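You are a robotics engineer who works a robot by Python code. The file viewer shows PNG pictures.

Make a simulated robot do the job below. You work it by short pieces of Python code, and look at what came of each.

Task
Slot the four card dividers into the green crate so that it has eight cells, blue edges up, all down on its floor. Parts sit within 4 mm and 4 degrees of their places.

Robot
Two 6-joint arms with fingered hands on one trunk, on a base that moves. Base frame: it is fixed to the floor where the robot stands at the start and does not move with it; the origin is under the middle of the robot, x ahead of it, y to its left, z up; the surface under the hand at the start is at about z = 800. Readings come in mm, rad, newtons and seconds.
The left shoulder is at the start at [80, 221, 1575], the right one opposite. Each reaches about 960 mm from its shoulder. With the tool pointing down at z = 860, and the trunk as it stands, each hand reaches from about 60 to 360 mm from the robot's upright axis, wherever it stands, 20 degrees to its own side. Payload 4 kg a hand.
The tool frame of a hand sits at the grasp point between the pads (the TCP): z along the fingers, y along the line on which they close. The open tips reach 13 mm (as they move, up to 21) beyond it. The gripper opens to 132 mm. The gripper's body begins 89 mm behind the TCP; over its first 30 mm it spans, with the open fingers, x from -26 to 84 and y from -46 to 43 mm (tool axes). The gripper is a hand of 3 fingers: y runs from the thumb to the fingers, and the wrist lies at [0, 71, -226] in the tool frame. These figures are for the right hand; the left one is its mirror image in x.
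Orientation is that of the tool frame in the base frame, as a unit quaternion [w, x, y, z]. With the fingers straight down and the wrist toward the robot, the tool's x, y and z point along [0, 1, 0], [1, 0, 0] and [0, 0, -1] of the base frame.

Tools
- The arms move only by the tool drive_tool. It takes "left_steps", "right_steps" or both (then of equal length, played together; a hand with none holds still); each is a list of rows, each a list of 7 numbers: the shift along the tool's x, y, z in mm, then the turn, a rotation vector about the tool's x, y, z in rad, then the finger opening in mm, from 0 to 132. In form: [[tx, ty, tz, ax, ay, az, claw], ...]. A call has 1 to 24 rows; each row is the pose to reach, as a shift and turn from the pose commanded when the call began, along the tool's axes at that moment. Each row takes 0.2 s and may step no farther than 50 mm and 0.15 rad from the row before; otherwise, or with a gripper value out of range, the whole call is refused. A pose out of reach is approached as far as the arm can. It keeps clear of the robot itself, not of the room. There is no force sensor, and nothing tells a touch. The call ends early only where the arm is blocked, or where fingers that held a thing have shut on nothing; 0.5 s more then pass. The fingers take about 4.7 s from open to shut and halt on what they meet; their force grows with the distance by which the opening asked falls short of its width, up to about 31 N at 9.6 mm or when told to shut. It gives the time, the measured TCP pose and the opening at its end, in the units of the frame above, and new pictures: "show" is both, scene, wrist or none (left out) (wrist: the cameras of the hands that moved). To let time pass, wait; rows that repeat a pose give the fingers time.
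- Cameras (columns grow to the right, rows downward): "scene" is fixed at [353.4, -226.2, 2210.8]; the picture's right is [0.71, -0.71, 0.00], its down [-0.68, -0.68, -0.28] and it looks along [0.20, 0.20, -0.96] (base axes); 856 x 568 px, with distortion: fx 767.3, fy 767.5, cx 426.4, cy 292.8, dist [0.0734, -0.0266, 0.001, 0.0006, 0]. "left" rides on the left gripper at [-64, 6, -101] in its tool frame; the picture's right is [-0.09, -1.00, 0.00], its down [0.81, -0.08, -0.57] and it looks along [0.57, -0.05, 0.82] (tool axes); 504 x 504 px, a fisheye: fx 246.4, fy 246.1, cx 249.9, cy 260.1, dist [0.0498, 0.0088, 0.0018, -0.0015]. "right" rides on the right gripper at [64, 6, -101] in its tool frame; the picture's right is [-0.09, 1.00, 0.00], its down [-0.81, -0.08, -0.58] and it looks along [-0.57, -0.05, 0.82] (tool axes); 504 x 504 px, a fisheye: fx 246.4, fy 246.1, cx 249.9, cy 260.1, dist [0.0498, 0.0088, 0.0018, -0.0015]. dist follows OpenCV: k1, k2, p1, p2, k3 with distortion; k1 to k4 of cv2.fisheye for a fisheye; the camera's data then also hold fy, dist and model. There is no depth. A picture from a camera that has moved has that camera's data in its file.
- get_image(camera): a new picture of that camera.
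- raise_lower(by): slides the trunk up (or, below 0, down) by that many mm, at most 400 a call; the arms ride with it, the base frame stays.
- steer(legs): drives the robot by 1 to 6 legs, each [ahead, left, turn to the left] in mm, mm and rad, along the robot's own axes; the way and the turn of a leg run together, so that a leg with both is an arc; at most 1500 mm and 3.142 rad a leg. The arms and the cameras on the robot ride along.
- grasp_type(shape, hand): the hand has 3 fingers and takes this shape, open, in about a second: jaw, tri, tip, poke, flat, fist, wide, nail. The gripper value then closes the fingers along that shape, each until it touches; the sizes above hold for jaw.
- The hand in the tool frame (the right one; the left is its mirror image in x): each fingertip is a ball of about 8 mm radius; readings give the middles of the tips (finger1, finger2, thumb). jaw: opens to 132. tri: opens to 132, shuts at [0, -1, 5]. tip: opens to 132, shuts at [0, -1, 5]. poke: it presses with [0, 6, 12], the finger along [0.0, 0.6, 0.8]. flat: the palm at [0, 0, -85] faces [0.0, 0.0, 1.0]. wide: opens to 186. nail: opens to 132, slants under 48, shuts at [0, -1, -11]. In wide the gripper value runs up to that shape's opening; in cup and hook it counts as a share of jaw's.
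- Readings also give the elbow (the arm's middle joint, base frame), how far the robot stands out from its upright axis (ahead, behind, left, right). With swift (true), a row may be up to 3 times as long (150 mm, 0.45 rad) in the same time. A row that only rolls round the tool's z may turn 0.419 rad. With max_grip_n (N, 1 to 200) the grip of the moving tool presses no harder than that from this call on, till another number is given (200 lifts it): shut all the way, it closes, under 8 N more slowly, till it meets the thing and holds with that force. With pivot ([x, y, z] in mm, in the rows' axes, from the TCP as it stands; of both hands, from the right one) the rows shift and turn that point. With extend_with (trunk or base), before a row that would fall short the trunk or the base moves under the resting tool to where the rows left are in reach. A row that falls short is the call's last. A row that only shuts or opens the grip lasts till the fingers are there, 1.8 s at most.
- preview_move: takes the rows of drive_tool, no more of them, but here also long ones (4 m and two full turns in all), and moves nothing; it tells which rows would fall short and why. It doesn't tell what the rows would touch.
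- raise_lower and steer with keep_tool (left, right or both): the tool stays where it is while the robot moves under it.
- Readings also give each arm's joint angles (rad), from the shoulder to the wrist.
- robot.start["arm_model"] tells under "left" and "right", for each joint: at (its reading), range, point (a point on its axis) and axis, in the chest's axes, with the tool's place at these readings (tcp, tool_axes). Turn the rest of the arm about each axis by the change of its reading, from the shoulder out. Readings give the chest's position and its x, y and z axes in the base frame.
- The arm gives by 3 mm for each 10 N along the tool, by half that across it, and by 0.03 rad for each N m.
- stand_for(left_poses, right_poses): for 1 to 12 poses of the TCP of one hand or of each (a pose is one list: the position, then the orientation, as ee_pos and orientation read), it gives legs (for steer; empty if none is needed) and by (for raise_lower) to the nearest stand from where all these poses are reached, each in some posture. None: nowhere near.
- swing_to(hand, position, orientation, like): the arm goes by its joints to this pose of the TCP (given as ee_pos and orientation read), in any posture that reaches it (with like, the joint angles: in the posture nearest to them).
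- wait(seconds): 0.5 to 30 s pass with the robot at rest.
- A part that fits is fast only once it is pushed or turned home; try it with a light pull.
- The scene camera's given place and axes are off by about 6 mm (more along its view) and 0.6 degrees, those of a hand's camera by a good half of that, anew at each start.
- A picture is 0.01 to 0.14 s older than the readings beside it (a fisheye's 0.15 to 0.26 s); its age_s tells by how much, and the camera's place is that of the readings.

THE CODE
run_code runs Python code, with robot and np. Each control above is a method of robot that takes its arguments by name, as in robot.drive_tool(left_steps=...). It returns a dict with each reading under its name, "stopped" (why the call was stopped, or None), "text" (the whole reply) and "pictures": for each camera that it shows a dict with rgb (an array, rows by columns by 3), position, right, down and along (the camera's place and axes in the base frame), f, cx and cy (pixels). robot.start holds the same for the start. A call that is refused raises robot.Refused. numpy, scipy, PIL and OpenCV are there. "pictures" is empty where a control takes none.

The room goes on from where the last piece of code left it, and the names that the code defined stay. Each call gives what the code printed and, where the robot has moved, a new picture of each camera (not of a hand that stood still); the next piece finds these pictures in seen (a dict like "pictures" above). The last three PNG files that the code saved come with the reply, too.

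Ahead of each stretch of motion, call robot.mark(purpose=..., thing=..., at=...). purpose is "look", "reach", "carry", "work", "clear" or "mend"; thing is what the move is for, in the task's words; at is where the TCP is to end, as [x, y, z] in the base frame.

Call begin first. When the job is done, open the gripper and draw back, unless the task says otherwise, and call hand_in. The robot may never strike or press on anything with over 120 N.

Request:
begin()

```text
The code runs in /workdir/runs/start0.
time: 0.0
left_ee_pos: [727.6, 221.3, 1060.7]
left_orientation: [0.175, 0.685, 0.685, 0.175]
left_opening: 131.7
left_shape: jaw
left_fingertips: [[-12.8, 74.3, 5.5], [11.7, 74.3, 5.3], [0.2, -75.3, 4.3]]
left_joint angles: [0.0, 0.637, 0.0, 1.045, 0.0, -1.878, 0.0]
left_elbow: [333.1, 222.1, 1294.9]
right_ee_pos: [653.8, -65.4, 1060.0]
right_orientation: [-0.001, 0.708, 0.707, -0.001]
right_opening: 131.6
right_shape: jaw
right_fingertips: [[12.0, 74.1, 5.7], [-12.5, 74.2, 5.3], [0.0, -74.7, 3.5]]
right_joint angles: [-0.239, 0.993, 0.0, 0.349, 0.169, -2.019, 0.258]
right_elbow: [404.9, -143.3, 1402.0]
trunk travel left (down, up): [-827.0, 13.0]
robot x, y, heading: [-2.9, 0.7, -0.001]
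stands out: [807.0, 290.0, 293.0, 307.0]
chest position: [7.1, 0.9, 1573.9]
chest axes: [[1.0, 0.0, -0.0039], [0.0, 1.0, -0.0005], [0.0039, 0.0005, 1.0]]
at 0 s; pictures: scene, right, left
```

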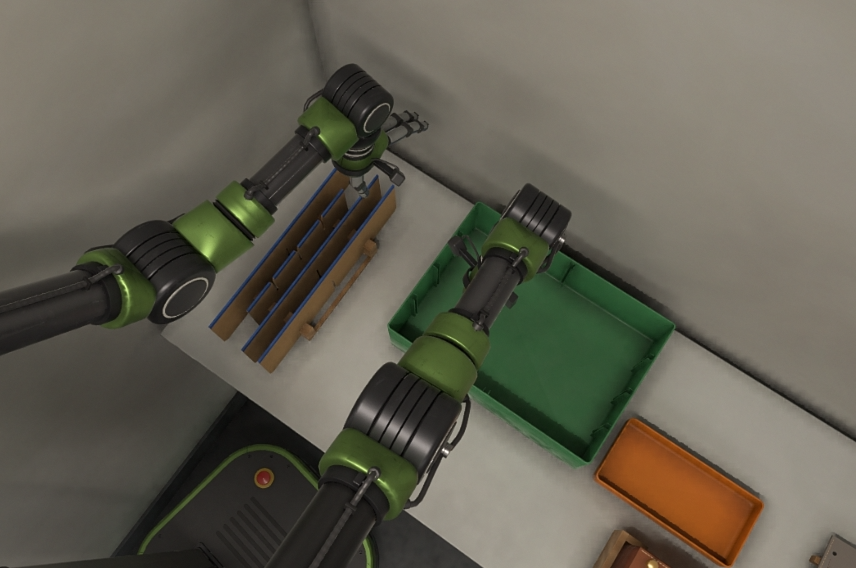

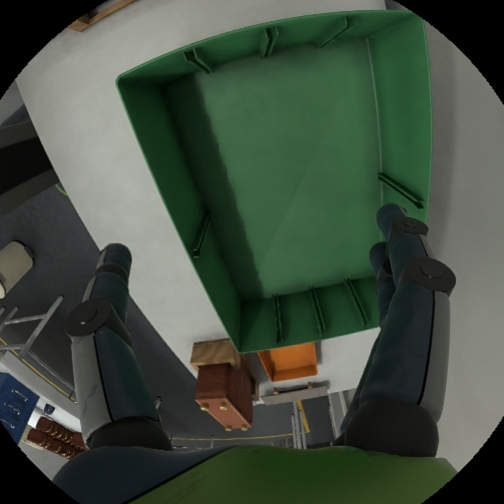

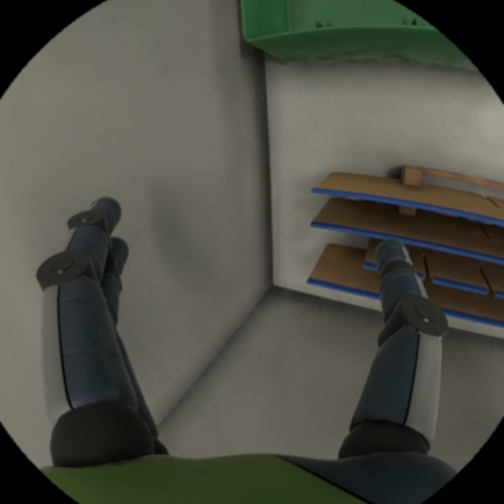

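```python
from PIL import Image
import cv2, os
print(os.getcwd())
S=robot.start
for k,v in S.items():
    if k not in('pictures','text'): print(k,v)
P=S['pictures']
for c,p in P.items():
    print(c,{k:(v if k!='rgb' else v.shape) for k,v in p.items()})
def save(img,name,box=None,s=1):
    im=Image.fromarray(img)
    if box: im=im.crop(box)
    if s!=1: im=im.resize((int(im.width*s),int(im.height*s)),Image.BICUBIC)
    im.save(name)
save(P['scene']['rgb'],'s_rack.png',(180,140,440,400),4)
save(P['scene']['rgb'],'s_crate.png',(370,180,700,480),3.3)
save(P['right']['rgb'],'r0.png',None,2.2)
```

```text
/workdir/runs/start0
stopped None
time 0.0
left_ee_pos [727.6, 221.3, 1060.7]
left_orientation [0.175, 0.685, 0.685, 0.175]
left_opening 131.7
left_shape jaw
left_fingertips [[-12.8, 74.3, 5.5], [11.7, 74.3, 5.3], [0.2, -75.3, 4.3]]
left_joint angles [0.0, 0.637, 0.0, 1.045, 0.0, -1.878, 0.0]
left_elbow [333.1, 222.1, 1294.9]
right_ee_pos [653.8, -65.4, 1060.0]
right_orientation [-0.001, 0.708, 0.707, -0.001]
right_opening 131.6
right_shape jaw
right_fingertips [[12.0, 74.1, 5.7], [-12.5, 74.2, 5.3], [0.0, -74.7, 3.5]]
right_joint angles [-0.239, 0.993, 0.0, 0.349, 0.169, -2.019, 0.258]
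right_elbow [404.9, -143.3, 1402.0]
trunk travel left (down, up) [-827.0, 13.0]
robot x, y, heading [-2.9, 0.7, -0.001]
stands out [807.0, 290.0, 293.0, 307.0]
chest position [7.1, 0.9, 1573.9]
chest axes [[1.0, 0.0, -0.0039], [0.0, 1.0, -0.0005], [0.0039, 0.0005, 1.0]]
arm_model {'left': {'at': [0.0, 0.63739, 0.0, 1.04528, 0.0, -1.87797, 0.0], 'range': [[-1.8675, 1.8675], [-1.15192, 2.16421], [0.0, 0.0], [0.03491, 2.56563], [-2.86234, 2.86234], [-2.00713, 2.00713], [-3.00197, 3.00197]], 'point': [[73.5, 220.1, 104.1], [73.9, 220.1, 0.5], [141.2, 220.1, -89.6], [328.6, 220.2, -277.3], [441.7, 220.2, -302.3], [672.7, 220.2, -275.5], [659.4, 220.2, -344.2]], 'axis': [[-0.0039, -0.0005, 1.0], [0.0, -1.0, -0.0005], [0.0, 0.0, 0.0], [0.0, -1.0, -0.0005], [-0.9933, 0.0001, -0.1154], [0.0, -1.0, -0.0005], [0.1903, -0.0005, 0.9817]], 'slides': [False, False, False, False, False, False, False], 'tcp': [720.4, 220.3, -507.1], 'tool_axes': [[0.0001, 1.0, 0.0005], [0.8744, -0.0003, 0.4852], [0.4852, 0.0004, -0.8744]]}, 'right': {'at': [-0.23824, 0.99309, 0.0, 0.34959, 0.1686, -2.01917, 0.25796], 'range': [[-1.8675, 1.8675], [-1.15192, 2.16421], [0.0, 0.0], [0.03491, 2.56563], [-2.86234, 2.86234], [-2.00713, 2.00713], [-3.00197, 3.00197]], 'point': [[73.5, -221.6, 103.9], [73.9, -221.6, 0.3], [165.7, -199.3, -60.7], [400.0, -142.4, -171.3], [495.5, -119.3, -232.7], [715.8, -65.8, -284.4], [671.1, -65.8, -338.3]], 'axis': [[0.0039, 0.0005, -1.0], [0.236, -0.9717, 0.0005], [0.0, 0.0, 0.0], [0.236, -0.9717, 0.0005], [0.9475, 0.23, -0.2223], [0.1965, -0.9668, -0.1631], [-0.6383, 0.0002, -0.7698]], 'slides': [False, False, False, False, False, False, False], 'tcp': [646.4, -65.7, -510.4], 'tool_axes': [[0.0, 1.0, 0.0003], [1.0, 0.0, 0.0059], [0.0059, 0.0003, -1.0]]}}
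scene {'position': array([ 353.4, -226.2, 2210.8]), 'right': array([ 0.7075, -0.7067,  0.    ]), 'down': array([-0.6785, -0.6793, -0.2797]), 'along': array([ 0.1977,  0.1979, -0.9601]), 'f': 767.3, 'cx': 426.4, 'cy': 292.8, 'fy': 767.5, 'dist': array([ 0.0734, -0.0266,  0.001 ,  0.0006,  0.    ]), 'model': 'radial', 'age_s': 0.022, 'rgb': (568, 856, 3)}
right {'position': array([ 659.3,    1.2, 1159.5]), 'right': array([ 9.957e-01, -9.320e-02, -2.000e-04]), 'down': array([-0.0761, -0.8144,  0.5753]), 'along': array([-0.0537, -0.5728, -0.818 ]), 'f': 246.4, 'cx': 249.9, 'cy': 260.1, 'fy': 246.1, 'dist': array([ 0.0498,  0.0088,  0.0018, -0.0015]), 'model': 'fisheye', 'age_s': 0.204, 'rgb': (504, 504, 3)}
left {'position': array([ 685.6,  157.6, 1152.5]), 'right': array([-0.8745, -0.0914, -0.4763]), 'down': array([-0.3403,  0.8154,  0.4683]), 'along': array([ 0.3456,  0.5716, -0.7442]), 'f': 246.4, 'cx': 249.9, 'cy': 260.1, 'fy': 246.1, 'dist': array([ 0.0498,  0.0088,  0.0018, -0.0015]), 'model': 'fisheye', 'age_s': 0.255, 'rgb': (504, 504, 3)}
at 0 s; pictures: s_rack.png, s_crate.png, r0.png
```

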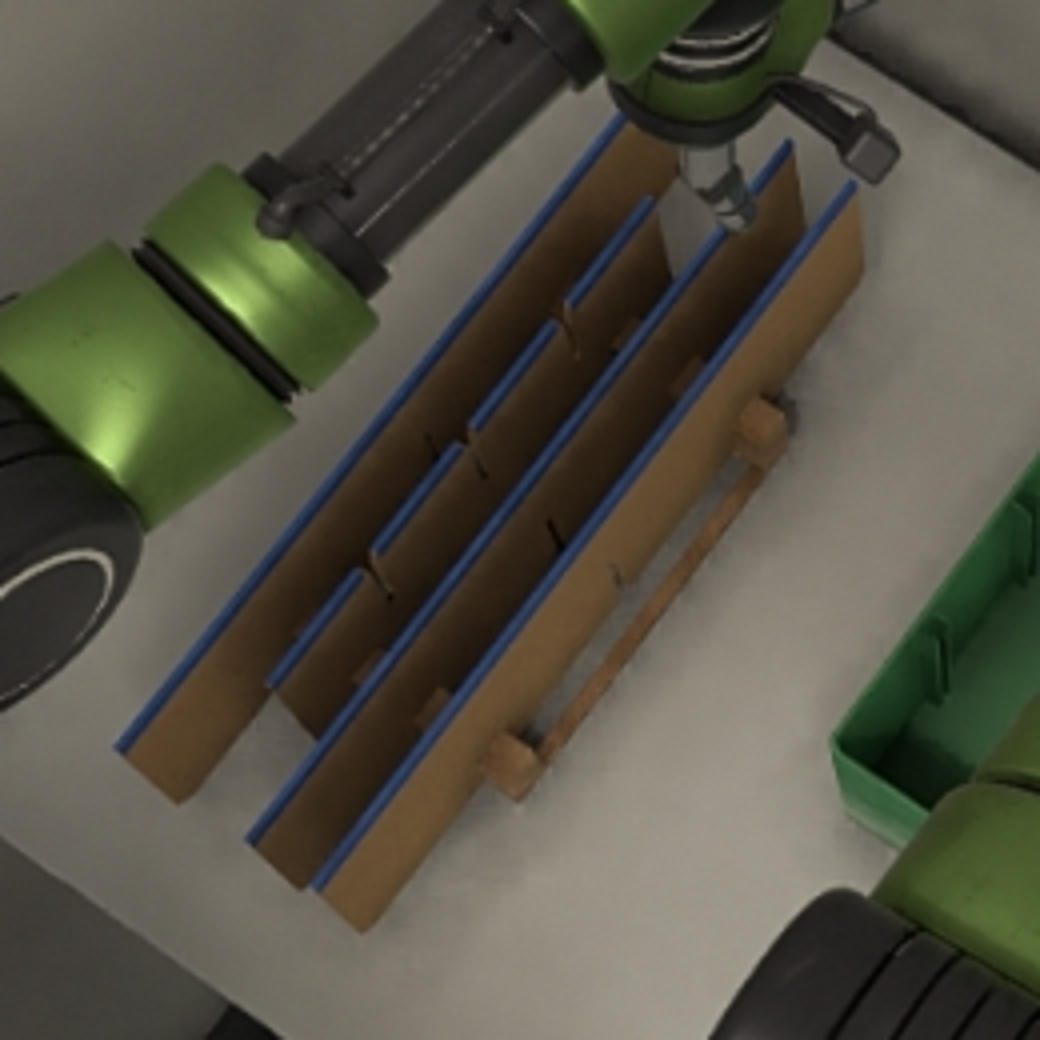

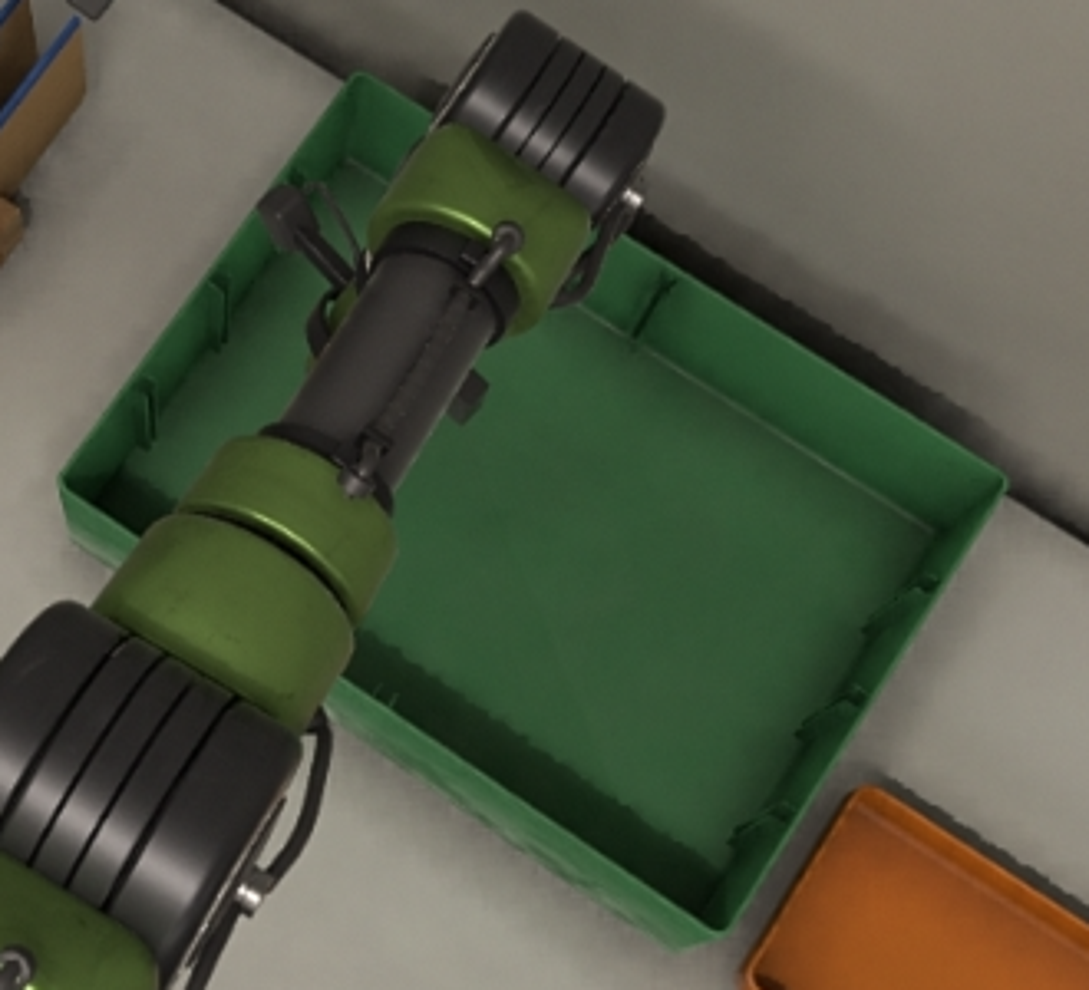

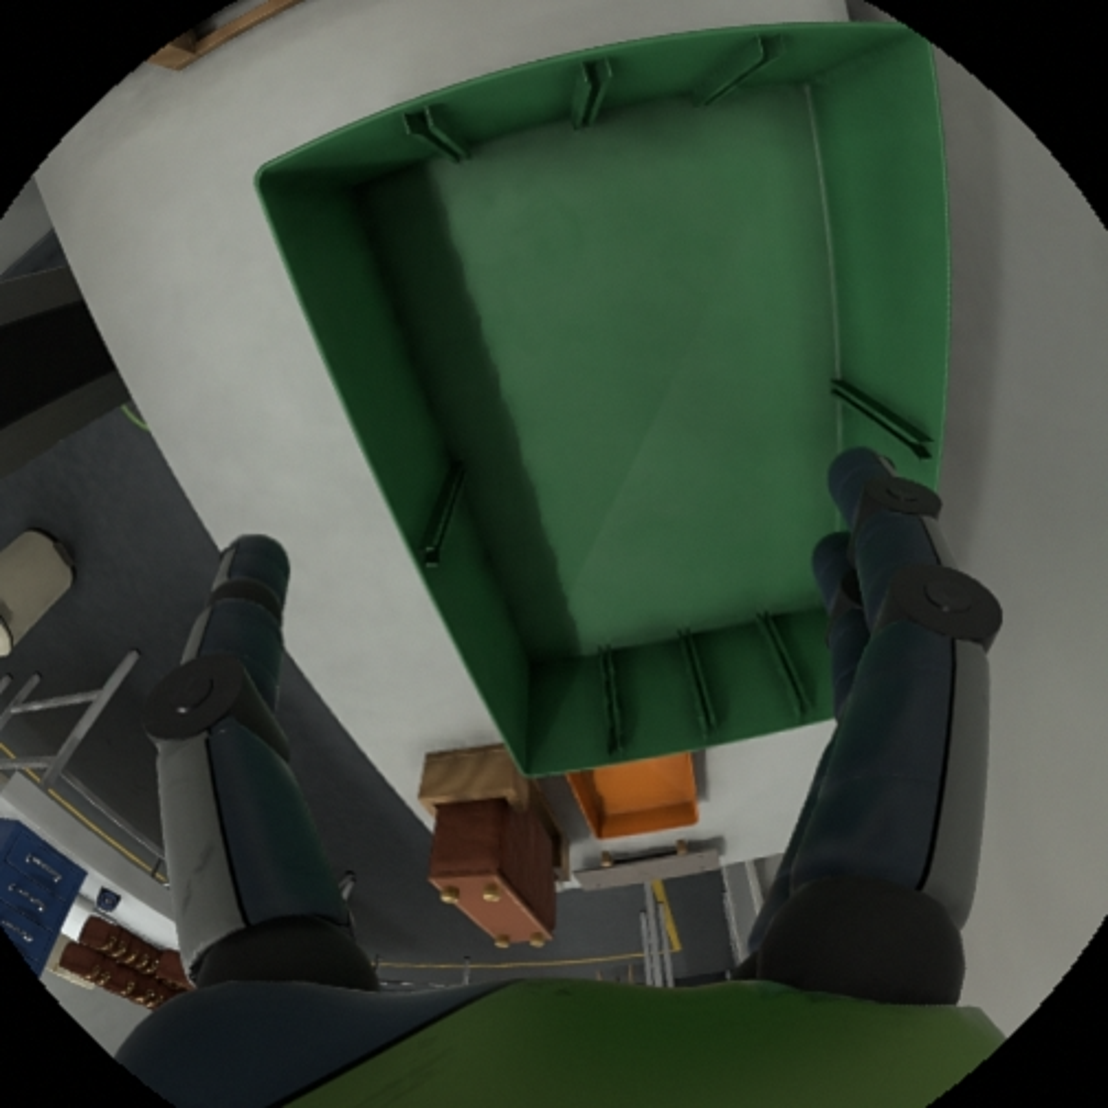

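```python
from scipy.spatial.transform import Rotation as Rot
from scipy.optimize import least_squares
np.set_printoptions(precision=2,suppress=True,linewidth=160)
def camR(p):
    R=np.array([p['right'],p['down'],p['along']],float).T
    u,s,vt=np.linalg.svd(R); return u@vt
def Kof(p): return np.array([[p['f'],0,p['cx']],[0,p['fy'],p['cy']],[0,0,1.]])
def proj(p,X):
    X=np.atleast_2d(np.array(X,float)); Xc=(X-p['position'])@camR(p)
    d=p['dist']
    if p['model']=='fisheye':
        r=np.hypot(Xc[:,0],Xc[:,1])+1e-12; th=np.arctan2(r,Xc[:,2])
        td=th*(1+d[0]*th**2+d[1]*th**4+d[2]*th**6+d[3]*th**8)
        return np.c_[p['f']*td*Xc[:,0]/r+p['cx'],p['fy']*td*Xc[:,1]/r+p['cy']]
    x=Xc[:,0]/Xc[:,2];y=Xc[:,1]/Xc[:,2];r2=x*x+y*y
    k=1+d[0]*r2+d[1]*r2**2+d[4]*r2**3
    xd=x*k+2*d[2]*x*y+d[3]*(r2+2*x*x); yd=y*k+d[2]*(r2+2*y*y)+2*d[3]*x*y
    return np.c_[p['f']*xd+p['cx'],p['fy']*yd+p['cy']]
def ray(p,uv):
    uv=np.atleast_2d(np.array(uv,float)); d=p['dist']
    if p['model']=='fisheye':
        x=(uv[:,0]-p['cx'])/p['f'];y=(uv[:,1]-p['cy'])/p['fy'];td=np.hypot(x,y)+1e-12;th=td.copy()
        for _ in range(30):
            th=th-(th*(1+d[0]*th**2+d[1]*th**4+d[2]*th**6+d[3]*th**8)-td)/(1+3*d[0]*th**2+5*d[1]*th**4+7*d[2]*th**6+9*d[3]*th**8)
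        v=np.c_[np.sin(th)*x/td,np.sin(th)*y/td,np.cos(th)]
    else:
        n=cv2.undistortPoints(uv.reshape(-1,1,2),Kof(p),np.array(d)).reshape(-1,2)
        v=np.c_[n,np.ones(len(n))]; v/=np.linalg.norm(v,axis=1)[:,None]
    return v@camR(p).T
def atz(p,uv,z):
    v=ray(p,uv); t=(z-p['position'][2])/v[:,2]; return p['position']+v*t[:,None]
def tri(obs):
    A=np.zeros((3,3));b=np.zeros(3);L=[]
    for p,uv in obs:
        v=ray(p,uv)[0];M=np.eye(3)-np.outer(v,v);A+=M;b+=M@p['position'];L.append((M,p['position']))
    X=np.linalg.solve(A,b); return X,[round(float(np.linalg.norm(M@(X-c))),1) for M,c in L]
P0=P
sc,rc,lc=P['scene'],P['right'],P['left']
def cs(u,v): return (370+(u+.5)/3.3-.5,180+(v+.5)/3.3-.5)
def rs(u,v): return ((u+.5)/2.2-.5,(v+.5)/2.2-.5)
for n,a,b in [('NL',cs(60,482),rs(257,175)),('FL',cs(355,72),rs(928,28)),('FR',cs(1007,482),None),('NR',cs(725,936),rs(527,776))]:
    if b: print(n,tri([(sc,a),(rc,b)]))
    print(n,atz(sc,a,900))
print('floor FL',tri([(sc,cs(350,160)),(rc,rs(808,85))]))
save(lc['rgb'],'l0.png',(230,0,504,340),3.2)
```

```text
NL (array([532.16,  50.47, 905.01]), [2.2, 2.2])
NL [[532.81  49.27 900.  ]]
FL (array([787.8 ,  79.5 , 976.18]), [3.4, 3.4])
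FL [[813.23 101.76 900.  ]]
FR [[ 887.58 -304.27  900.  ]]
NR (array([ 605.17, -354.29,  920.79]), [2.8, 2.8])
NR [[ 606.44 -355.51  900.  ]]
floor FL (array([761.57,  59.09, 937.5 ]), [0.2, 0.2])
at 0 s; pictures: l0.png
```

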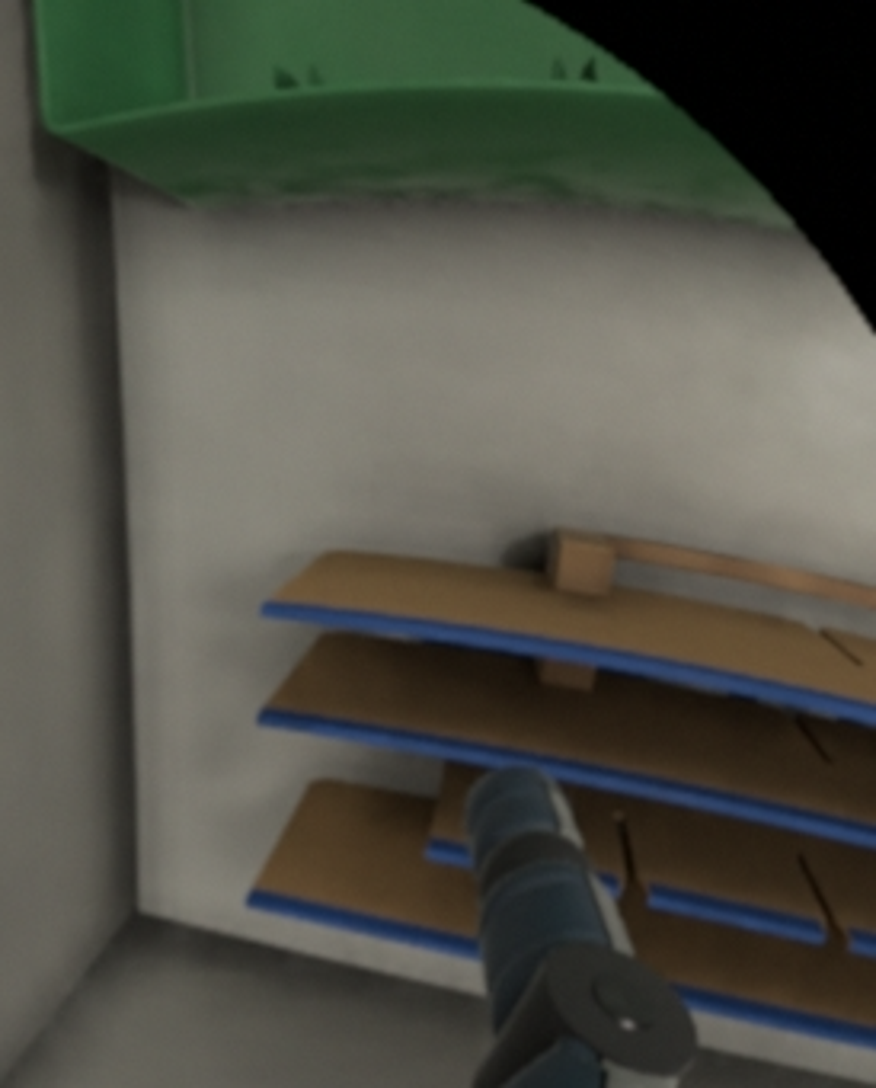

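```python
def ls(u,v): return (230+(u+.5)/3.2-.5,(v+.5)/3.2-.5)
def ks(u,v): return (180+(u+.5)/4-.5,140+(v+.5)/4-.5)
print('FL',tri([(lc,ls(45,132)),(rc,rs(928,28))]),tri([(lc,ls(45,132)),(sc,cs(355,72))]))
print('A far',tri([(lc,ls(262,610)),(sc,ks(853,182))]))
print('B far',tri([(lc,ls(258,718)),(sc,ks(789,141))]))
print('S far',tri([(lc,ls(426,852)),(sc,ks(651,199))]))
print('post',tri([(lc,ls(585,568)),(sc,ks(761,424))]))
for n,uv in [('A',[(853,182),(316,887)]),('B',[(789,141),(249,840)]),('S',[(651,199),(271,686)]),('C',[(620,115),(119,750)])]:
    for z in (885,895):
        X=atz(sc,[ks(*u) for u in uv],z); d=X[0]-X[1]
        print(n,z,X.ravel(),np.linalg.norm(d),np.degrees(np.arctan2(d[1],d[0])),X.mean(0))
def enh(img,g=0.6):
    return (255*(img/255.)**g).astype(np.uint8)
save(enh(rc['rgb']),'r1.png',(170,0,370,90),6)
save(enh(rc['rgb']),'r2.png',(360,150,450,230),10)
save(enh(rc['rgb']),'r3.png',(170,190,390,360),5)
```

```text
FL (array([819.35,  94.21, 932.2 ]), [0.6, 0.6]) (array([805.69,  94.95, 941.09]), [7.1, 7.1])
A far (array([769.09, 281.66, 756.85]), [4.2, 4.2])
B far (array([745.55, 305.41, 819.27]), [4.9, 4.9])
S far (array([659.4 , 304.13, 886.57]), [4.3, 4.3])
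post (array([631.95, 204.82, 811.95]), [1.8, 1.8])
A 885 [730.43 240.17 885.   330.79 166.06 885.  ] 406.4479117488967 10.505245462701842 [530.61 203.11 885.  ]
A 895 [727.58 236.65 895.   330.96 163.1  895.  ] 403.38223131633595 10.505245462701847 [529.27 199.88 895.  ]
B 885 [723.71 276.35 885.   324.02 202.49 885.  ] 406.4520131470493 10.470840709132911 [523.87 239.42 885.  ]
B 895 [720.91 272.56 895.   324.24 199.25 895.  ] 403.38630177921806 10.4708407091329 [522.58 235.91 895.  ]
S 885 [657.54 300.62 885.   376.83 248.41 885.  ] 285.52688610511836 10.536345545830988 [517.19 274.52 885.  ]
S 895 [655.25 296.65 895.   376.65 244.83 895.  ] 283.37326650860973 10.536345545830985 [515.95 270.74 895.  ]
C 885 [676.57 342.05 885.   310.47 273.52 885.  ] 372.46361064778074 10.602705515682706 [493.52 307.78 885.  ]
C 895 [674.13 337.76 895.   310.79 269.75 895.  ] 369.65426074094887 10.602705515682723 [492.46 303.75 895.  ]
at 0 s; pictures: r1.png, r2.png, r3.png
```

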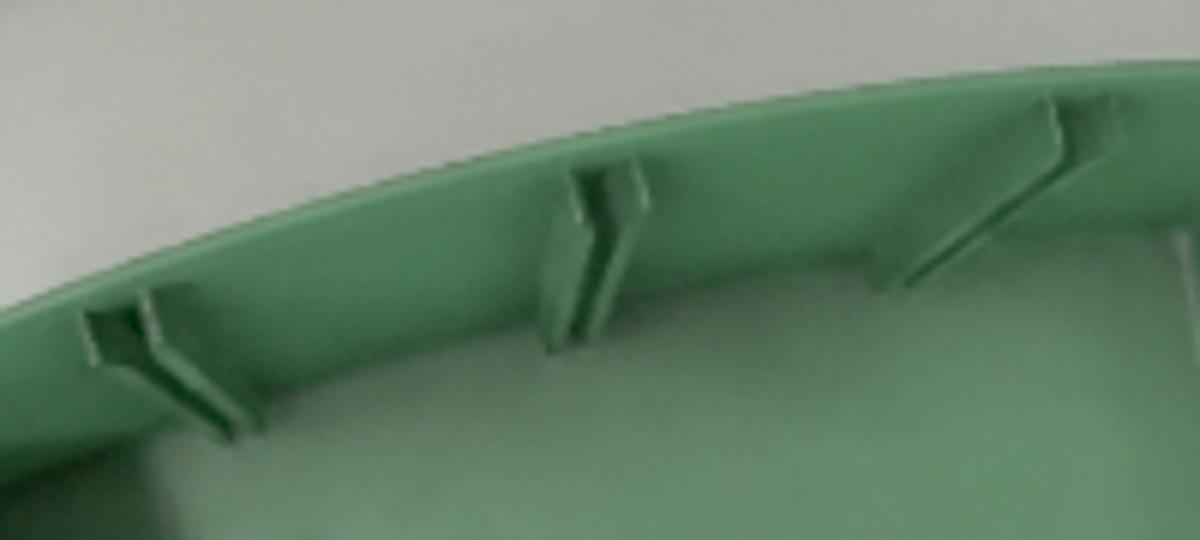

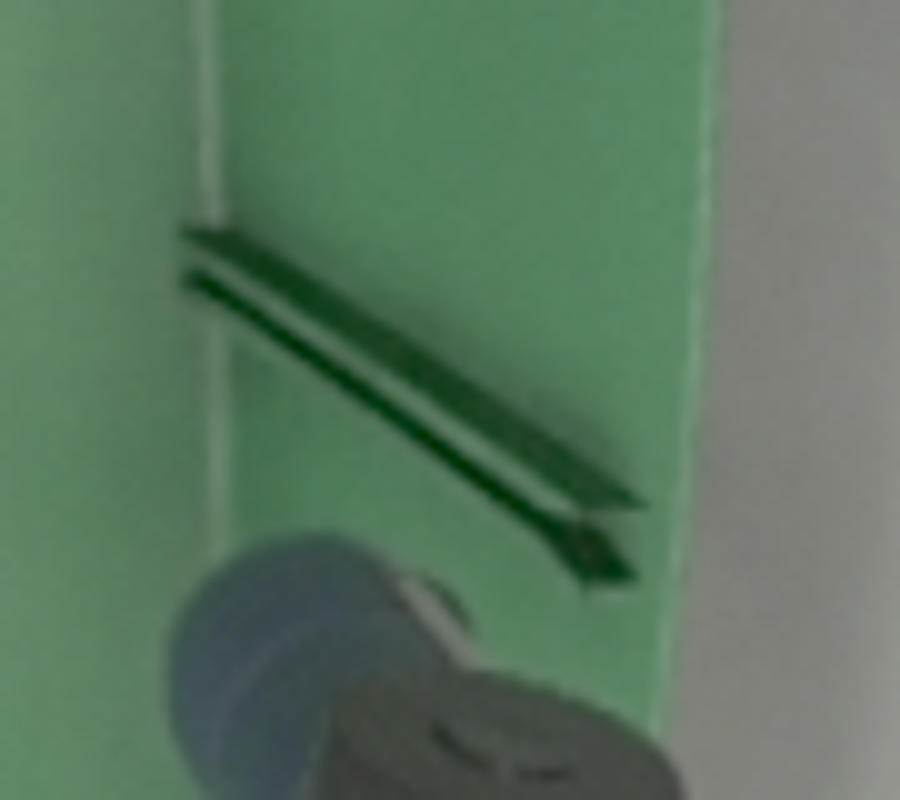

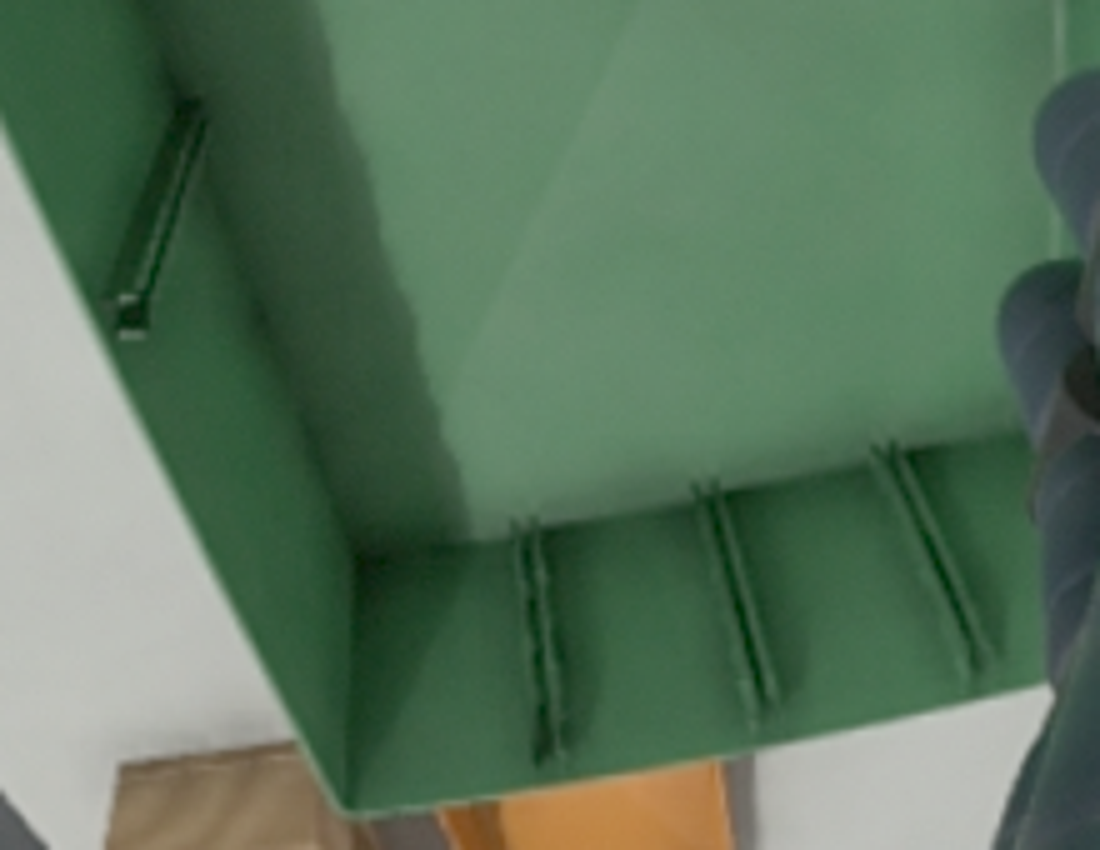

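```python
AM=S['arm_model']
def fk(hand,q,chest=None,cax=None):
    m=AM[hand]; R=np.eye(3); t=np.zeros(3); pts=[]
    for i in range(7):
        a=np.array(m['axis'][i]); p=np.array(m['point'][i]); pts.append(R@p+t)
        if np.linalg.norm(a)<.5: continue
        Ri=Rot.from_rotvec(a/np.linalg.norm(a)*(q[i]-m['at'][i])).as_matrix()
        t=R@(p-Ri@p)+t; R=R@Ri
    X=R@np.array(m['tcp'])+t; T=R@np.array(m['tool_axes']).T
    C=np.array(S['chest axes'] if cax is None else cax).T; c=np.array(S['chest position'] if chest is None else chest)
    return C@X+c, C@T, np.array(pts)@C.T+c
def q2R(q): return Rot.from_quat([q[1],q[2],q[3],q[0]]).as_matrix()
def R2q(R):
    q=Rot.from_matrix(R).as_quat(); return [q[3],q[0],q[1],q[2]]
for h in('left','right'):
    X,T,pts=fk(h,S[h+'_joint angles']); print(X,S[h+'_ee_pos']); print(T,q2R(S[h+'_orientation'])); print(pts)
def Rdown(phi,tilt=0):
    # tool y at heading phi (deg), z down ; tilt about tool y
    a=np.radians(phi); y=np.array([np.cos(a),np.sin(a),0]); z=np.array([0,0,-1.]); x=np.cross(y,z)
    return np.c_[x,y,z]@Rot.from_rotvec([0,np.radians(tilt),0]).as_matrix()
idx=[0,1,3,4,5,6]
def ik(hand,X,R,q0,chest=None,cax=None):
    rg=np.array(AM[hand]['range'])[idx]
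    def f(v):
        q=np.zeros(7);q[idx]=v; x,T,_=fk(hand,q,chest,cax)
        return np.r_[(x-X)/300,Rot.from_matrix(T@R.T).as_rotvec()]
    r=least_squares(f,np.clip(np.array(q0)[idx],rg[:,0]+1e-3,rg[:,1]-1e-3),bounds=(rg[:,0],rg[:,1]),max_nfev=60)
    q=np.zeros(7);q[idx]=r.x; return q,np.linalg.norm(r.fun)*300
print('table',atz(sc,[(162,335),(483,568),(388,148),(856,442)],800))
print('base',atz(sc,[(250,443),(300,455),(225,460)],300))
print('things',atz(sc,[(635,418),(595,475),(762,500),(620,530)],850))
```

```text
[ 725.25  220.95 1063.52] [727.6, 221.3, 1060.7]
[[ 0.    0.88  0.48]
 [ 1.   -0.   -0.  ]
 [-0.    0.48 -0.88]] [[ 0.    0.88  0.48]
 [ 1.    0.    0.  ]
 [ 0.    0.48 -0.88]]
[[  81.01  221.05 1677.6 ]
 [  81.    221.   1574.  ]
 [ 147.92  220.96 1483.61]
 [ 334.51  220.96 1295.11]
 [ 447.5   220.95 1269.59]
 [ 678.62  220.96 1295.34]
 [ 665.    220.93 1226.7 ]]
[ 651.17  -64.58 1060.8 ] [653.8, -65.4, 1060.0]
[[-0.  1.  0.]
 [ 1.  0.  0.]
 [ 0.  0. -1.]] [[ 0.  1. -0.]
 [ 1. -0.  0.]
 [-0. -0. -1.]]
[[  81.01 -220.65 1677.62]
 [  81.   -220.7  1574.02]
 [ 172.54 -198.36 1512.64]
 [ 406.36 -141.34 1401.08]
 [ 501.56 -118.21 1339.23]
 [ 721.58  -64.58 1286.49]
 [ 676.64  -64.62 1232.79]]
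table [[ 236.04  356.07  800.  ]
 [ 364.73 -352.37  800.  ]
 [ 804.39  335.18  800.  ]
 [ 988.56 -668.69  800.  ]]
base [[172.9  202.   300.  ]
 [239.24  94.45 300.  ]
 [104.17 214.24 300.  ]]
things [[ 730.71 -365.12  850.  ]
 [ 608.26 -380.09  850.  ]
 [ 776.81 -601.99  850.  ]
 [ 570.64 -467.91  850.  ]]
at 0 s; pictures: none, as the robot has not moved
```

```python
import time
a=np.radians(10.5); U=np.array([np.cos(a),np.sin(a),0]); V=np.array([-np.sin(a),np.cos(a),0]); Z=np.array([0,0,1.])
def allik(hand,X,R,chest):
    out=[]
    for q5,q6,q7 in [(0,-1.5,0),(1.5,-1,1.5),(-1.5,-1,-1.5),(1.5,-1,-1.5),(-1.5,-1,1.5),(2,1,0),(-2,1,0),(0,-1,2.8),(0,-1,-2.8)]:
        q,e=ik(hand,X,R,[0,0.8,0,1.0,q5,q6,q7],chest)
        if e<1 and not any(np.abs(q-o).max()<.05 for o in out): out.append(q)
    return out
t0=time.time()
for hand in('right','left'):
  for dz in(-250,):
    ch=np.array(S['chest position'])+[0,0,dz]
    print('==',hand,dz)
    for n,X,phis in [('S',(516,271,875),(100.5,-79.5)),('C',(509,307,875),(100.5,-79.5)),('pS',(710,-127,880),(100.5,-79.5)),('p1',(641,-140,880),(10.5,-169.5)),('p3',(779,-114,880),(10.5,-169.5))]:
        for phi in phis:
            print(n,phi,[q[idx] for q in allik(hand,np.array(X,float),Rdown(phi),ch)])
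print(time.time()-t0)
```

```text
== right -250
S 100.5 []
S -79.5 [array([-0.76,  0.71,  1.08,  0.58, -1.39,  2.16]), array([-0.76,  0.71,  1.08, -2.56,  1.39, -0.99])]
C 100.5 []
C -79.5 [array([-0.8 ,  0.79,  0.94,  0.57, -1.32,  2.16]), array([-0.8 ,  0.79,  0.94, -2.57,  1.32, -0.98])]
pS 100.5 [array([-0.26,  0.79,  0.94, -0.71, -1.74, -1.62]), array([-0.26,  0.79,  0.94,  2.43,  1.74,  1.52])]
pS -79.5 [array([-0.04,  0.81,  0.9 ,  0.71, -1.78,  1.55]), array([-0.04,  0.81,  0.9 , -2.43,  1.78, -1.59])]
p1 10.5 []
p1 -169.5 []
p3 10.5 []
p3 -169.5 []
== left -250
S 100.5 [array([ 0.28,  0.23,  1.85,  0.78, -2.01,  1.85]), array([ 0.28,  0.23,  1.85, -2.36,  2.01, -1.29])]
S -79.5 []
C 100.5 []
C -79.5 []
pS 100.5 [array([-0.42,  0.99,  0.55,  0.61, -1.18,  2.05]), array([-0.42,  1.  ,  0.55, -2.53,  1.18, -1.1 ])]
pS -79.5 []
p1 10.5 []
p1 -169.5 [array([-0.65,  0.72,  1.08, -0.51, -1.32, -2.3 ]), array([-0.65,  0.72,  1.08,  2.63,  1.32,  0.84])]
p3 10.5 []
p3 -169.5 []
3.4390945434570312
at 0 s; pictures: none, as the robot has not moved
```

```python
def margin(hand,q):
    rg=np.array(AM[hand]['range'])[idx]; m=np.minimum(q[idx]-rg[:,0],rg[:,1]-q[idx]); return m
for sh in (160,200,240):
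  for dz in(-140,-180,-220):
    ch=np.array(S['chest position'])+[0,0,dz]-sh*V
    res=[]
    for n,X,phi in [('S',(516,271),-79.5),('A',(529,200),-79.5),('C',(509,307),-79.5),('pS',(710,-127),-79.5),('p1',(641,-140),-169.5),('p3',(779,-114),-169.5)]:
        R=Rdown(phi); mm=[]
        for z in(870,1020):
            q,e=ik('left',np.array([X[0],X[1],z])-35*R[:,0],R,[0,0.8,0,1,-0.6,-1.5,-1.8],ch)
            m=margin('left',q); mm.append((round(m.min(),2),int(idx[m.argmin()])+1) if e<1 else ('X',round(e)))
        res.append((n,mm))
    print(sh,dz,' '.join(f"{n}:{[(float(a) if a!='X' else a,b) for a,b in m]}" for n,m in res))
```

```text
160 -140 S:[(0.37, 6), (0.05, 6)] A:[(0.26, 6), ('X', 15)] C:[(0.43, 6), (0.1, 6)] pS:[(0.18, 4), ('X', 34)] p1:[(0.49, 7), (0.34, 7)] p3:[(0.48, 7), (0.3, 7)]
160 -180 S:[(0.28, 6), ('X', 9)] A:[(0.17, 6), ('X', 36)] C:[(0.34, 6), (0.02, 6)] pS:[(0.13, 6), ('X', 51)] p1:[(0.44, 7), (0.3, 7)] p3:[(0.41, 7), (0.28, 7)]
160 -220 S:[(0.2, 6), ('X', 31)] A:[(0.09, 6), ('X', 57)] C:[(0.25, 6), ('X', 18)] pS:[(0.02, 6), ('X', 57)] p1:[(0.4, 7), (0.27, 7)] p3:[(0.36, 7), (0.25, 7)]
200 -140 S:[(0.43, 6), (0.1, 6)] A:[(0.32, 6), (0.0, 6)] C:[(0.49, 6), (0.16, 6)] pS:[(0.21, 6), ('X', 44)] p1:[(0.41, 7), (0.27, 7)] p3:[(0.37, 7), (0.23, 7)]
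200 -180 S:[(0.34, 6), (0.02, 6)] A:[(0.23, 6), ('X', 21)] C:[(0.4, 6), (0.07, 6)] pS:[(0.09, 6), ('X', 65)] p1:[(0.37, 7), (0.24, 7)] p3:[(0.32, 7), (0.21, 7)]
200 -220 S:[(0.26, 6), ('X', 16)] A:[(0.15, 6), ('X', 43)] C:[(0.31, 6), ('X', 3)] pS:[('X', 3), ('X', 74)] p1:[(0.33, 7), (0.21, 7)] p3:[(0.28, 7), (0.19, 7)]
240 -140 S:[(0.49, 6), (0.16, 6)] A:[(0.38, 6), (0.06, 6)] C:[(0.55, 6), (0.21, 6)] pS:[(0.18, 6), ('X', 46)] p1:[(0.32, 7), (0.2, 7)] p3:[(0.28, 7), (0.17, 7)]
240 -180 S:[(0.4, 6), (0.08, 6)] A:[(0.29, 6), ('X', 6)] C:[(0.46, 6), (0.12, 6)] pS:[(0.07, 6), ('X', 68)] p1:[(0.28, 7), (0.17, 7)] p3:[(0.24, 7), (0.15, 7)]
240 -220 S:[(0.31, 6), ('X', 2)] A:[(0.21, 6), ('X', 28)] C:[(0.37, 6), (0.04, 6)] pS:[('X', 6), ('X', 88)] p1:[(0.25, 7), (0.15, 7)] p3:[(0.21, 7), (0.13, 7)]
at 0 s; pictures: none, as the robot has not moved
```

```python
from scipy.ndimage import map_coordinates, gaussian_filter
def crop(x0,y0,s): return lambda u,v:(x0+(u+.5)/s-.5,y0+(v+.5)/s-.5)
c1=crop(170,0,6);c2=crop(360,150,10);c3=crop(170,190,5)
# parameters: value, prior sigma
PR=dict(cx=(710,50),cy=(-127,50),cyaw=(10.5,5),a=(140,20),b=(203,20),t=(3,1),zr=(905,30),zf=(803,30),zt=(800,20),
        zg=(895,30),rd=(10,3),gt=(6,2),gb=(3.5,1),
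        ryaw=(10.5,5),ztop=(890,30),Ll=(200,20),Ls=(140,20),
        Ax=(529,50),Ay=(200,50),Bx=(522,50),By=(236,50),Sx=(516,50),Sy=(271,50),Cx=(509,50),Cy=(307,50))
for c,(sp,sr) in dict(scene=(4.5,.4),left=(2.2,.22),right=(2.2,.22)).items():
    for k in 'xyz': PR[c+'_t'+k]=(0,sp*(1.6 if k=='z' else 1)); PR[c+'_r'+k]=(0,sr)
M={k:float(v[0]) for k,v in PR.items()}
def cal(p,name,m=None):
    m=m or M; R=camR(p); q=dict(p)
    q['position']=p['position']+R@np.array([m[name+'_t'+k] for k in 'xyz'])
    R=R@Rot.from_rotvec(np.radians([m[name+'_r'+k] for k in 'xyz'])).as_matrix()
    q['right'],q['down'],q['along']=R.T; return q
def CP(m,u,v,z):
    a=np.radians(m['cyaw']); return np.array([m['cx']+u*np.cos(a)-v*np.sin(a),m['cy']+u*np.sin(a)+v*np.cos(a),z])
def RP(m,n,u,z,v=0):
    a=np.radians(m['ryaw']); return np.array([m[n+'x']+u*np.cos(a)-v*np.sin(a),m[n+'y']+u*np.sin(a)+v*np.cos(a),z])
OBS=[] # (pic,camname,fn,uv,sigma)
def ob(p,n,fn,uv,s=.6): OBS.append((p,n,fn,np.array(uv),s))
def ribL(i,side,sg,top,tip): # on walls v=side*b
    return lambda m:CP(m,i*m['a']/2+sg*(m['gt'] if top else m['gb']),side*(m['b']-tip*m['rd']),m['zg'] if top else m['zf'])
def ribS(side,sg,top,tip):
    return lambda m:CP(m,side*(m['a']-tip*m['rd']),sg*(m['gt'] if top else m['gb']),m['zg'] if top else m['zf'])
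for i,pts in zip((-1,0,1),[[(84,312),(94,365),(145,289),(155,343),(232,445),(264,430)],[(573,170),(581,220),(637,158),(647,208),(565,350),(597,343)],[(1050,98),(1059,138),(1110,95),(1119,135),(900,290),(928,288)]]):
    for (sg,top,tip),uv in zip([(-1,1,0),(-1,1,1),(1,1,0),(1,1,1),(-1,0,1),(1,0,1)],pts): ob(rc,'right',ribL(i,1,sg,top,tip),c1(*uv))
for (sg,top,tip),uv in zip([(1,1,0),(1,1,1),(-1,1,0),(-1,1,1),(1,0,1),(-1,0,1)],[(648,507),(598,510),(637,578),(585,583),(180,232),(183,282)]): ob(rc,'right',ribS(1,sg,top,tip),c2(*uv))
for (sg,top,tip),uv in zip([(1,1,0),(1,1,1),(-1,1,0),(-1,1,1),(1,0,1),(-1,0,1)],[(116,298),(140,296),(120,337),(145,335),(202,100),(207,122)]): ob(rc,'right',ribS(-1,sg,top,tip),c3(*uv))
for i,pts in zip((-1,0,1),[[(513,522),(535,518)],[(695,485),(715,481)],[(873,447),(892,442)]]):
    for sg,uv in zip((-1,1),pts): ob(rc,'right',ribL(i,-1,sg,0,1),c3(*uv))
fl=lambda su,sv:(lambda m:CP(m,su*m['a'],sv*m['b'],m['zf']))
rim=lambda su,sv:(lambda m:CP(m,su*(m['a']+m['t']*.5),sv*(m['b']+m['t']*.5),m['zr']))
foot=lambda su,sv:(lambda m:CP(m,su*(m['a']+m['t']),sv*(m['b']+m['t']),m['zt']))
ob(rc,'right',fl(-1,-1),c3(352,555),1);ob(rc,'right',fl(1,1),c1(1185,232),1);ob(rc,'right',fl(-1,1),rs(355,185),2)
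ob(rc,'right',rim(-1,1),rs(257,175),1);ob(rc,'right',rim(1,1),rs(928,30),1.5);ob(rc,'right',rim(-1,-1),rs(527,776),1)
for k,uv in [((-1,1),(60,482)),((1,1),(355,72)),((1,-1),(1007,482)),((-1,-1),(725,936))]: ob(sc,'scene',rim(*k),cs(*uv),.7)
ob(sc,'scene',fl(1,1),cs(350,160),1);ob(sc,'scene',fl(1,-1),cs(935,533),1);ob(sc,'scene',foot(-1,-1),cs(678,950),1);ob(sc,'scene',foot(-1,1),cs(68,540),1)
ob(lc,'left',rim(1,1),ls(47,130),1.5);ob(lc,'left',foot(1,1),ls(187,205),1.5)
top=lambda n,s:(lambda m:RP(m,n,s*m['Ls' if n=='S' else 'Ll'],m['ztop']))
NC0=len(OBS)
for n,s,uv in [('A',1,(852,182)),('A',-1,(315,886)),('B',1,(788,141)),('B',-1,(248,839)),('S',1,(650,198)),('S',-1,(270,685)),('C',-1,(118,749))]: ob(sc,'scene',top(n,s),ks(*uv),.6)
for n,uv in [('A',(261,612)),('B',(257,720)),('S',(426,854)),('C',(247,901))]: ob(lc,'left',top(n,1),ls(*uv),.7)
def fit(obs,extra=None,free=None,m0=None,pr=None,verbose=True):
    m0=dict(m0 or M); pr=pr or PR; keys=free or list(pr)
    def f(x):
        m=dict(m0); m.update(zip(keys,x)); r=[]; cache={}
        for p,n,fn,uv,s in obs:
            if id(p) not in cache: cache[id(p)]=cal(p,n,m)
            r.append((proj(cache[id(p)],fn(m))[0]-uv)/s)
        r.append([(m[k]-pr[k][0])/pr[k][1] for k in keys])
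        if extra: r.append(extra(m))
        return np.concatenate(r)
    r=least_squares(f,[m0[k] for k in keys],loss='soft_l1',f_scale=1.5)
    sd=np.sqrt(np.diag(np.linalg.pinv(r.jac.T@r.jac))); m=dict(m0); m.update(zip(keys,map(float,r.x)))
    if verbose: print(' '.join(f'{k}={m[k]:.2f}±{s:.2f}' for k,s in zip(keys,sd))); print('rms',np.sqrt(np.mean(r.fun**2)))
    return m,r
M,r=fit(OBS,extra=lambda m:[(m['zf']-m['zt']-3)/1.])
print(r.fun[:2*len(OBS)].reshape(-1,2).T)
```

```text
cx=715.11±1.94 cy=-128.86±2.29 cyaw=9.63±0.22 a=140.87±1.08 b=199.97±1.50 t=1.90±0.95 zr=926.33±3.31 zf=809.04±3.98 zt=806.09±4.06 zg=921.64±3.31 rd=7.81±0.29 gt=4.75±0.17 gb=3.80±0.30 ryaw=9.97±0.26 ztop=924.13±5.13 Ll=197.94±1.50 Ls=138.98±1.14 Ax=540.32±2.00 Ay=194.54±2.52 Bx=534.16±2.03 By=229.61±2.81 Sx=527.78±2.07 Sy=264.53±3.07 Cx=521.65±2.12 Cy=298.67±3.47 scene_tx=-0.27±4.04 scene_rx=0.46±0.18 scene_ty=0.14±4.13 scene_ry=0.35±0.17 scene_tz=-0.77±6.87 scene_rz=0.54±0.22 left_tx=0.01±1.76 left_rx=-0.05±0.21 left_ty=0.48±1.90 left_ry=-0.02±0.21 left_tz=0.93±2.65 left_rz=0.03±0.20 right_tx=0.08±1.75 right_rx=-0.33±0.12 right_ty=0.16±1.88 right_ry=0.02±0.15 right_tz=1.92±2.49 right_rz=-0.20±0.19
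rms 1.1202018965343343
[[ 1.05  2.64  1.4   2.94 -0.11  0.46 -1.28  0.37 -0.65  0.36 -2.94 -2.01 -0.92 -0.29 -0.73 -0.22 -5.91 -4.21  0.36 -0.4   1.01  0.7   0.92  0.67 -4.54 -2.4
  -0.82  0.87 -0.11  0.88  1.64  0.69  0.49  0.24  0.03 -0.08  1.28  1.26 -1.03 -0.97 -0.25 -0.26  0.28  2.82 -0.36 -1.4  -0.54  1.08 -0.39 -0.08  0.05  0.21
   0.06 -0.13  0.23  0.18 -0.2  -0.45  0.24  0.09  0.01 -0.13 -0.13]
 [-0.41 -1.65 -0.25 -1.65 -1.15  0.01 -0.05  0.11 -0.54 -0.35  0.38  0.09  0.4   3.25  0.07  2.87  0.13 -0.64 -0.02  1.19  0.3   1.23  1.    0.4   2.2   0.43
  -0.02 -1.68  0.83  0.62 -0.88 -0.8  -0.6  -0.61 -0.62 -0.35  1.82 -1.38  0.63 -0.01 -0.19 -0.17  1.05  0.37 -1.15  0.27 -1.73 -0.57  1.8  -0.97 -0.31  0.55
  -0.07 -0.14  0.1   0.11  0.28 -0.34  0.27 -0.11  0.33 -0.48  0.32]]
at 0 s; pictures: none, as the robot has not moved
```

```python
def crate_edges(m):
    E=[];a,b,t=m['a'],m['b'],m['t']
    for aa,bb,z in[(a+t,b+t,m['zr']),(a,b,m['zf'])]:
        c=[CP(m,su*aa,sv*bb,z) for su,sv in[(1,1),(1,-1),(-1,-1),(-1,1)]]
        E+=[(c[i],c[(i+1)%4]) for i in range(4)]
    for side in(1,-1):
        for sg in(1,-1):
            for fn in [lambda top,tip,i=i:ribL(i,side,sg,top,tip) for i in(-1,0,1)]+[lambda top,tip:ribS(side,sg,top,tip)]:
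                E+=[(fn(1,0)(m),fn(1,1)(m)),(fn(0,0)(m),fn(0,1)(m))]
    return E
def overlay(p,E,name,box=None,s=2,g=.7,col=(255,0,0),E2=None):
    H,W=p['rgb'].shape[:2]; box=box or (0,0,W,H)
    im=Image.fromarray(enh(p['rgb'],g)).crop(box); im=np.array(im.resize((int(im.width*s),int(im.height*s)),Image.BICUBIC))
    for EE,cc in((E,col),(E2 or [],(255,255,0))):
      for A,B in EE:
        n=max(2,int(np.linalg.norm(A-B)/4)); uv=proj(p,np.linspace(A,B,n)); uv=(uv-box[:2]+.5)*s-.5
        for u in uv:
            if abs(u).max()<5000: cv2.circle(im,(int(round(u[0])),int(round(u[1]))),1,cc,-1)
    if name: Image.fromarray(im).save(name)
    return im
overlay(cal(rc,'right'),crate_edges(M),'o1.png',(170,0,370,90),6)
overlay(cal(rc,'right'),crate_edges(M),'o2.png',(100,0,450,370),3)
overlay(cal(sc,'scene'),crate_edges(M),'o3.png',(370,180,700,480),3.3)
```

```text
at 0 s; pictures: o1.png, o2.png, o3.png
```

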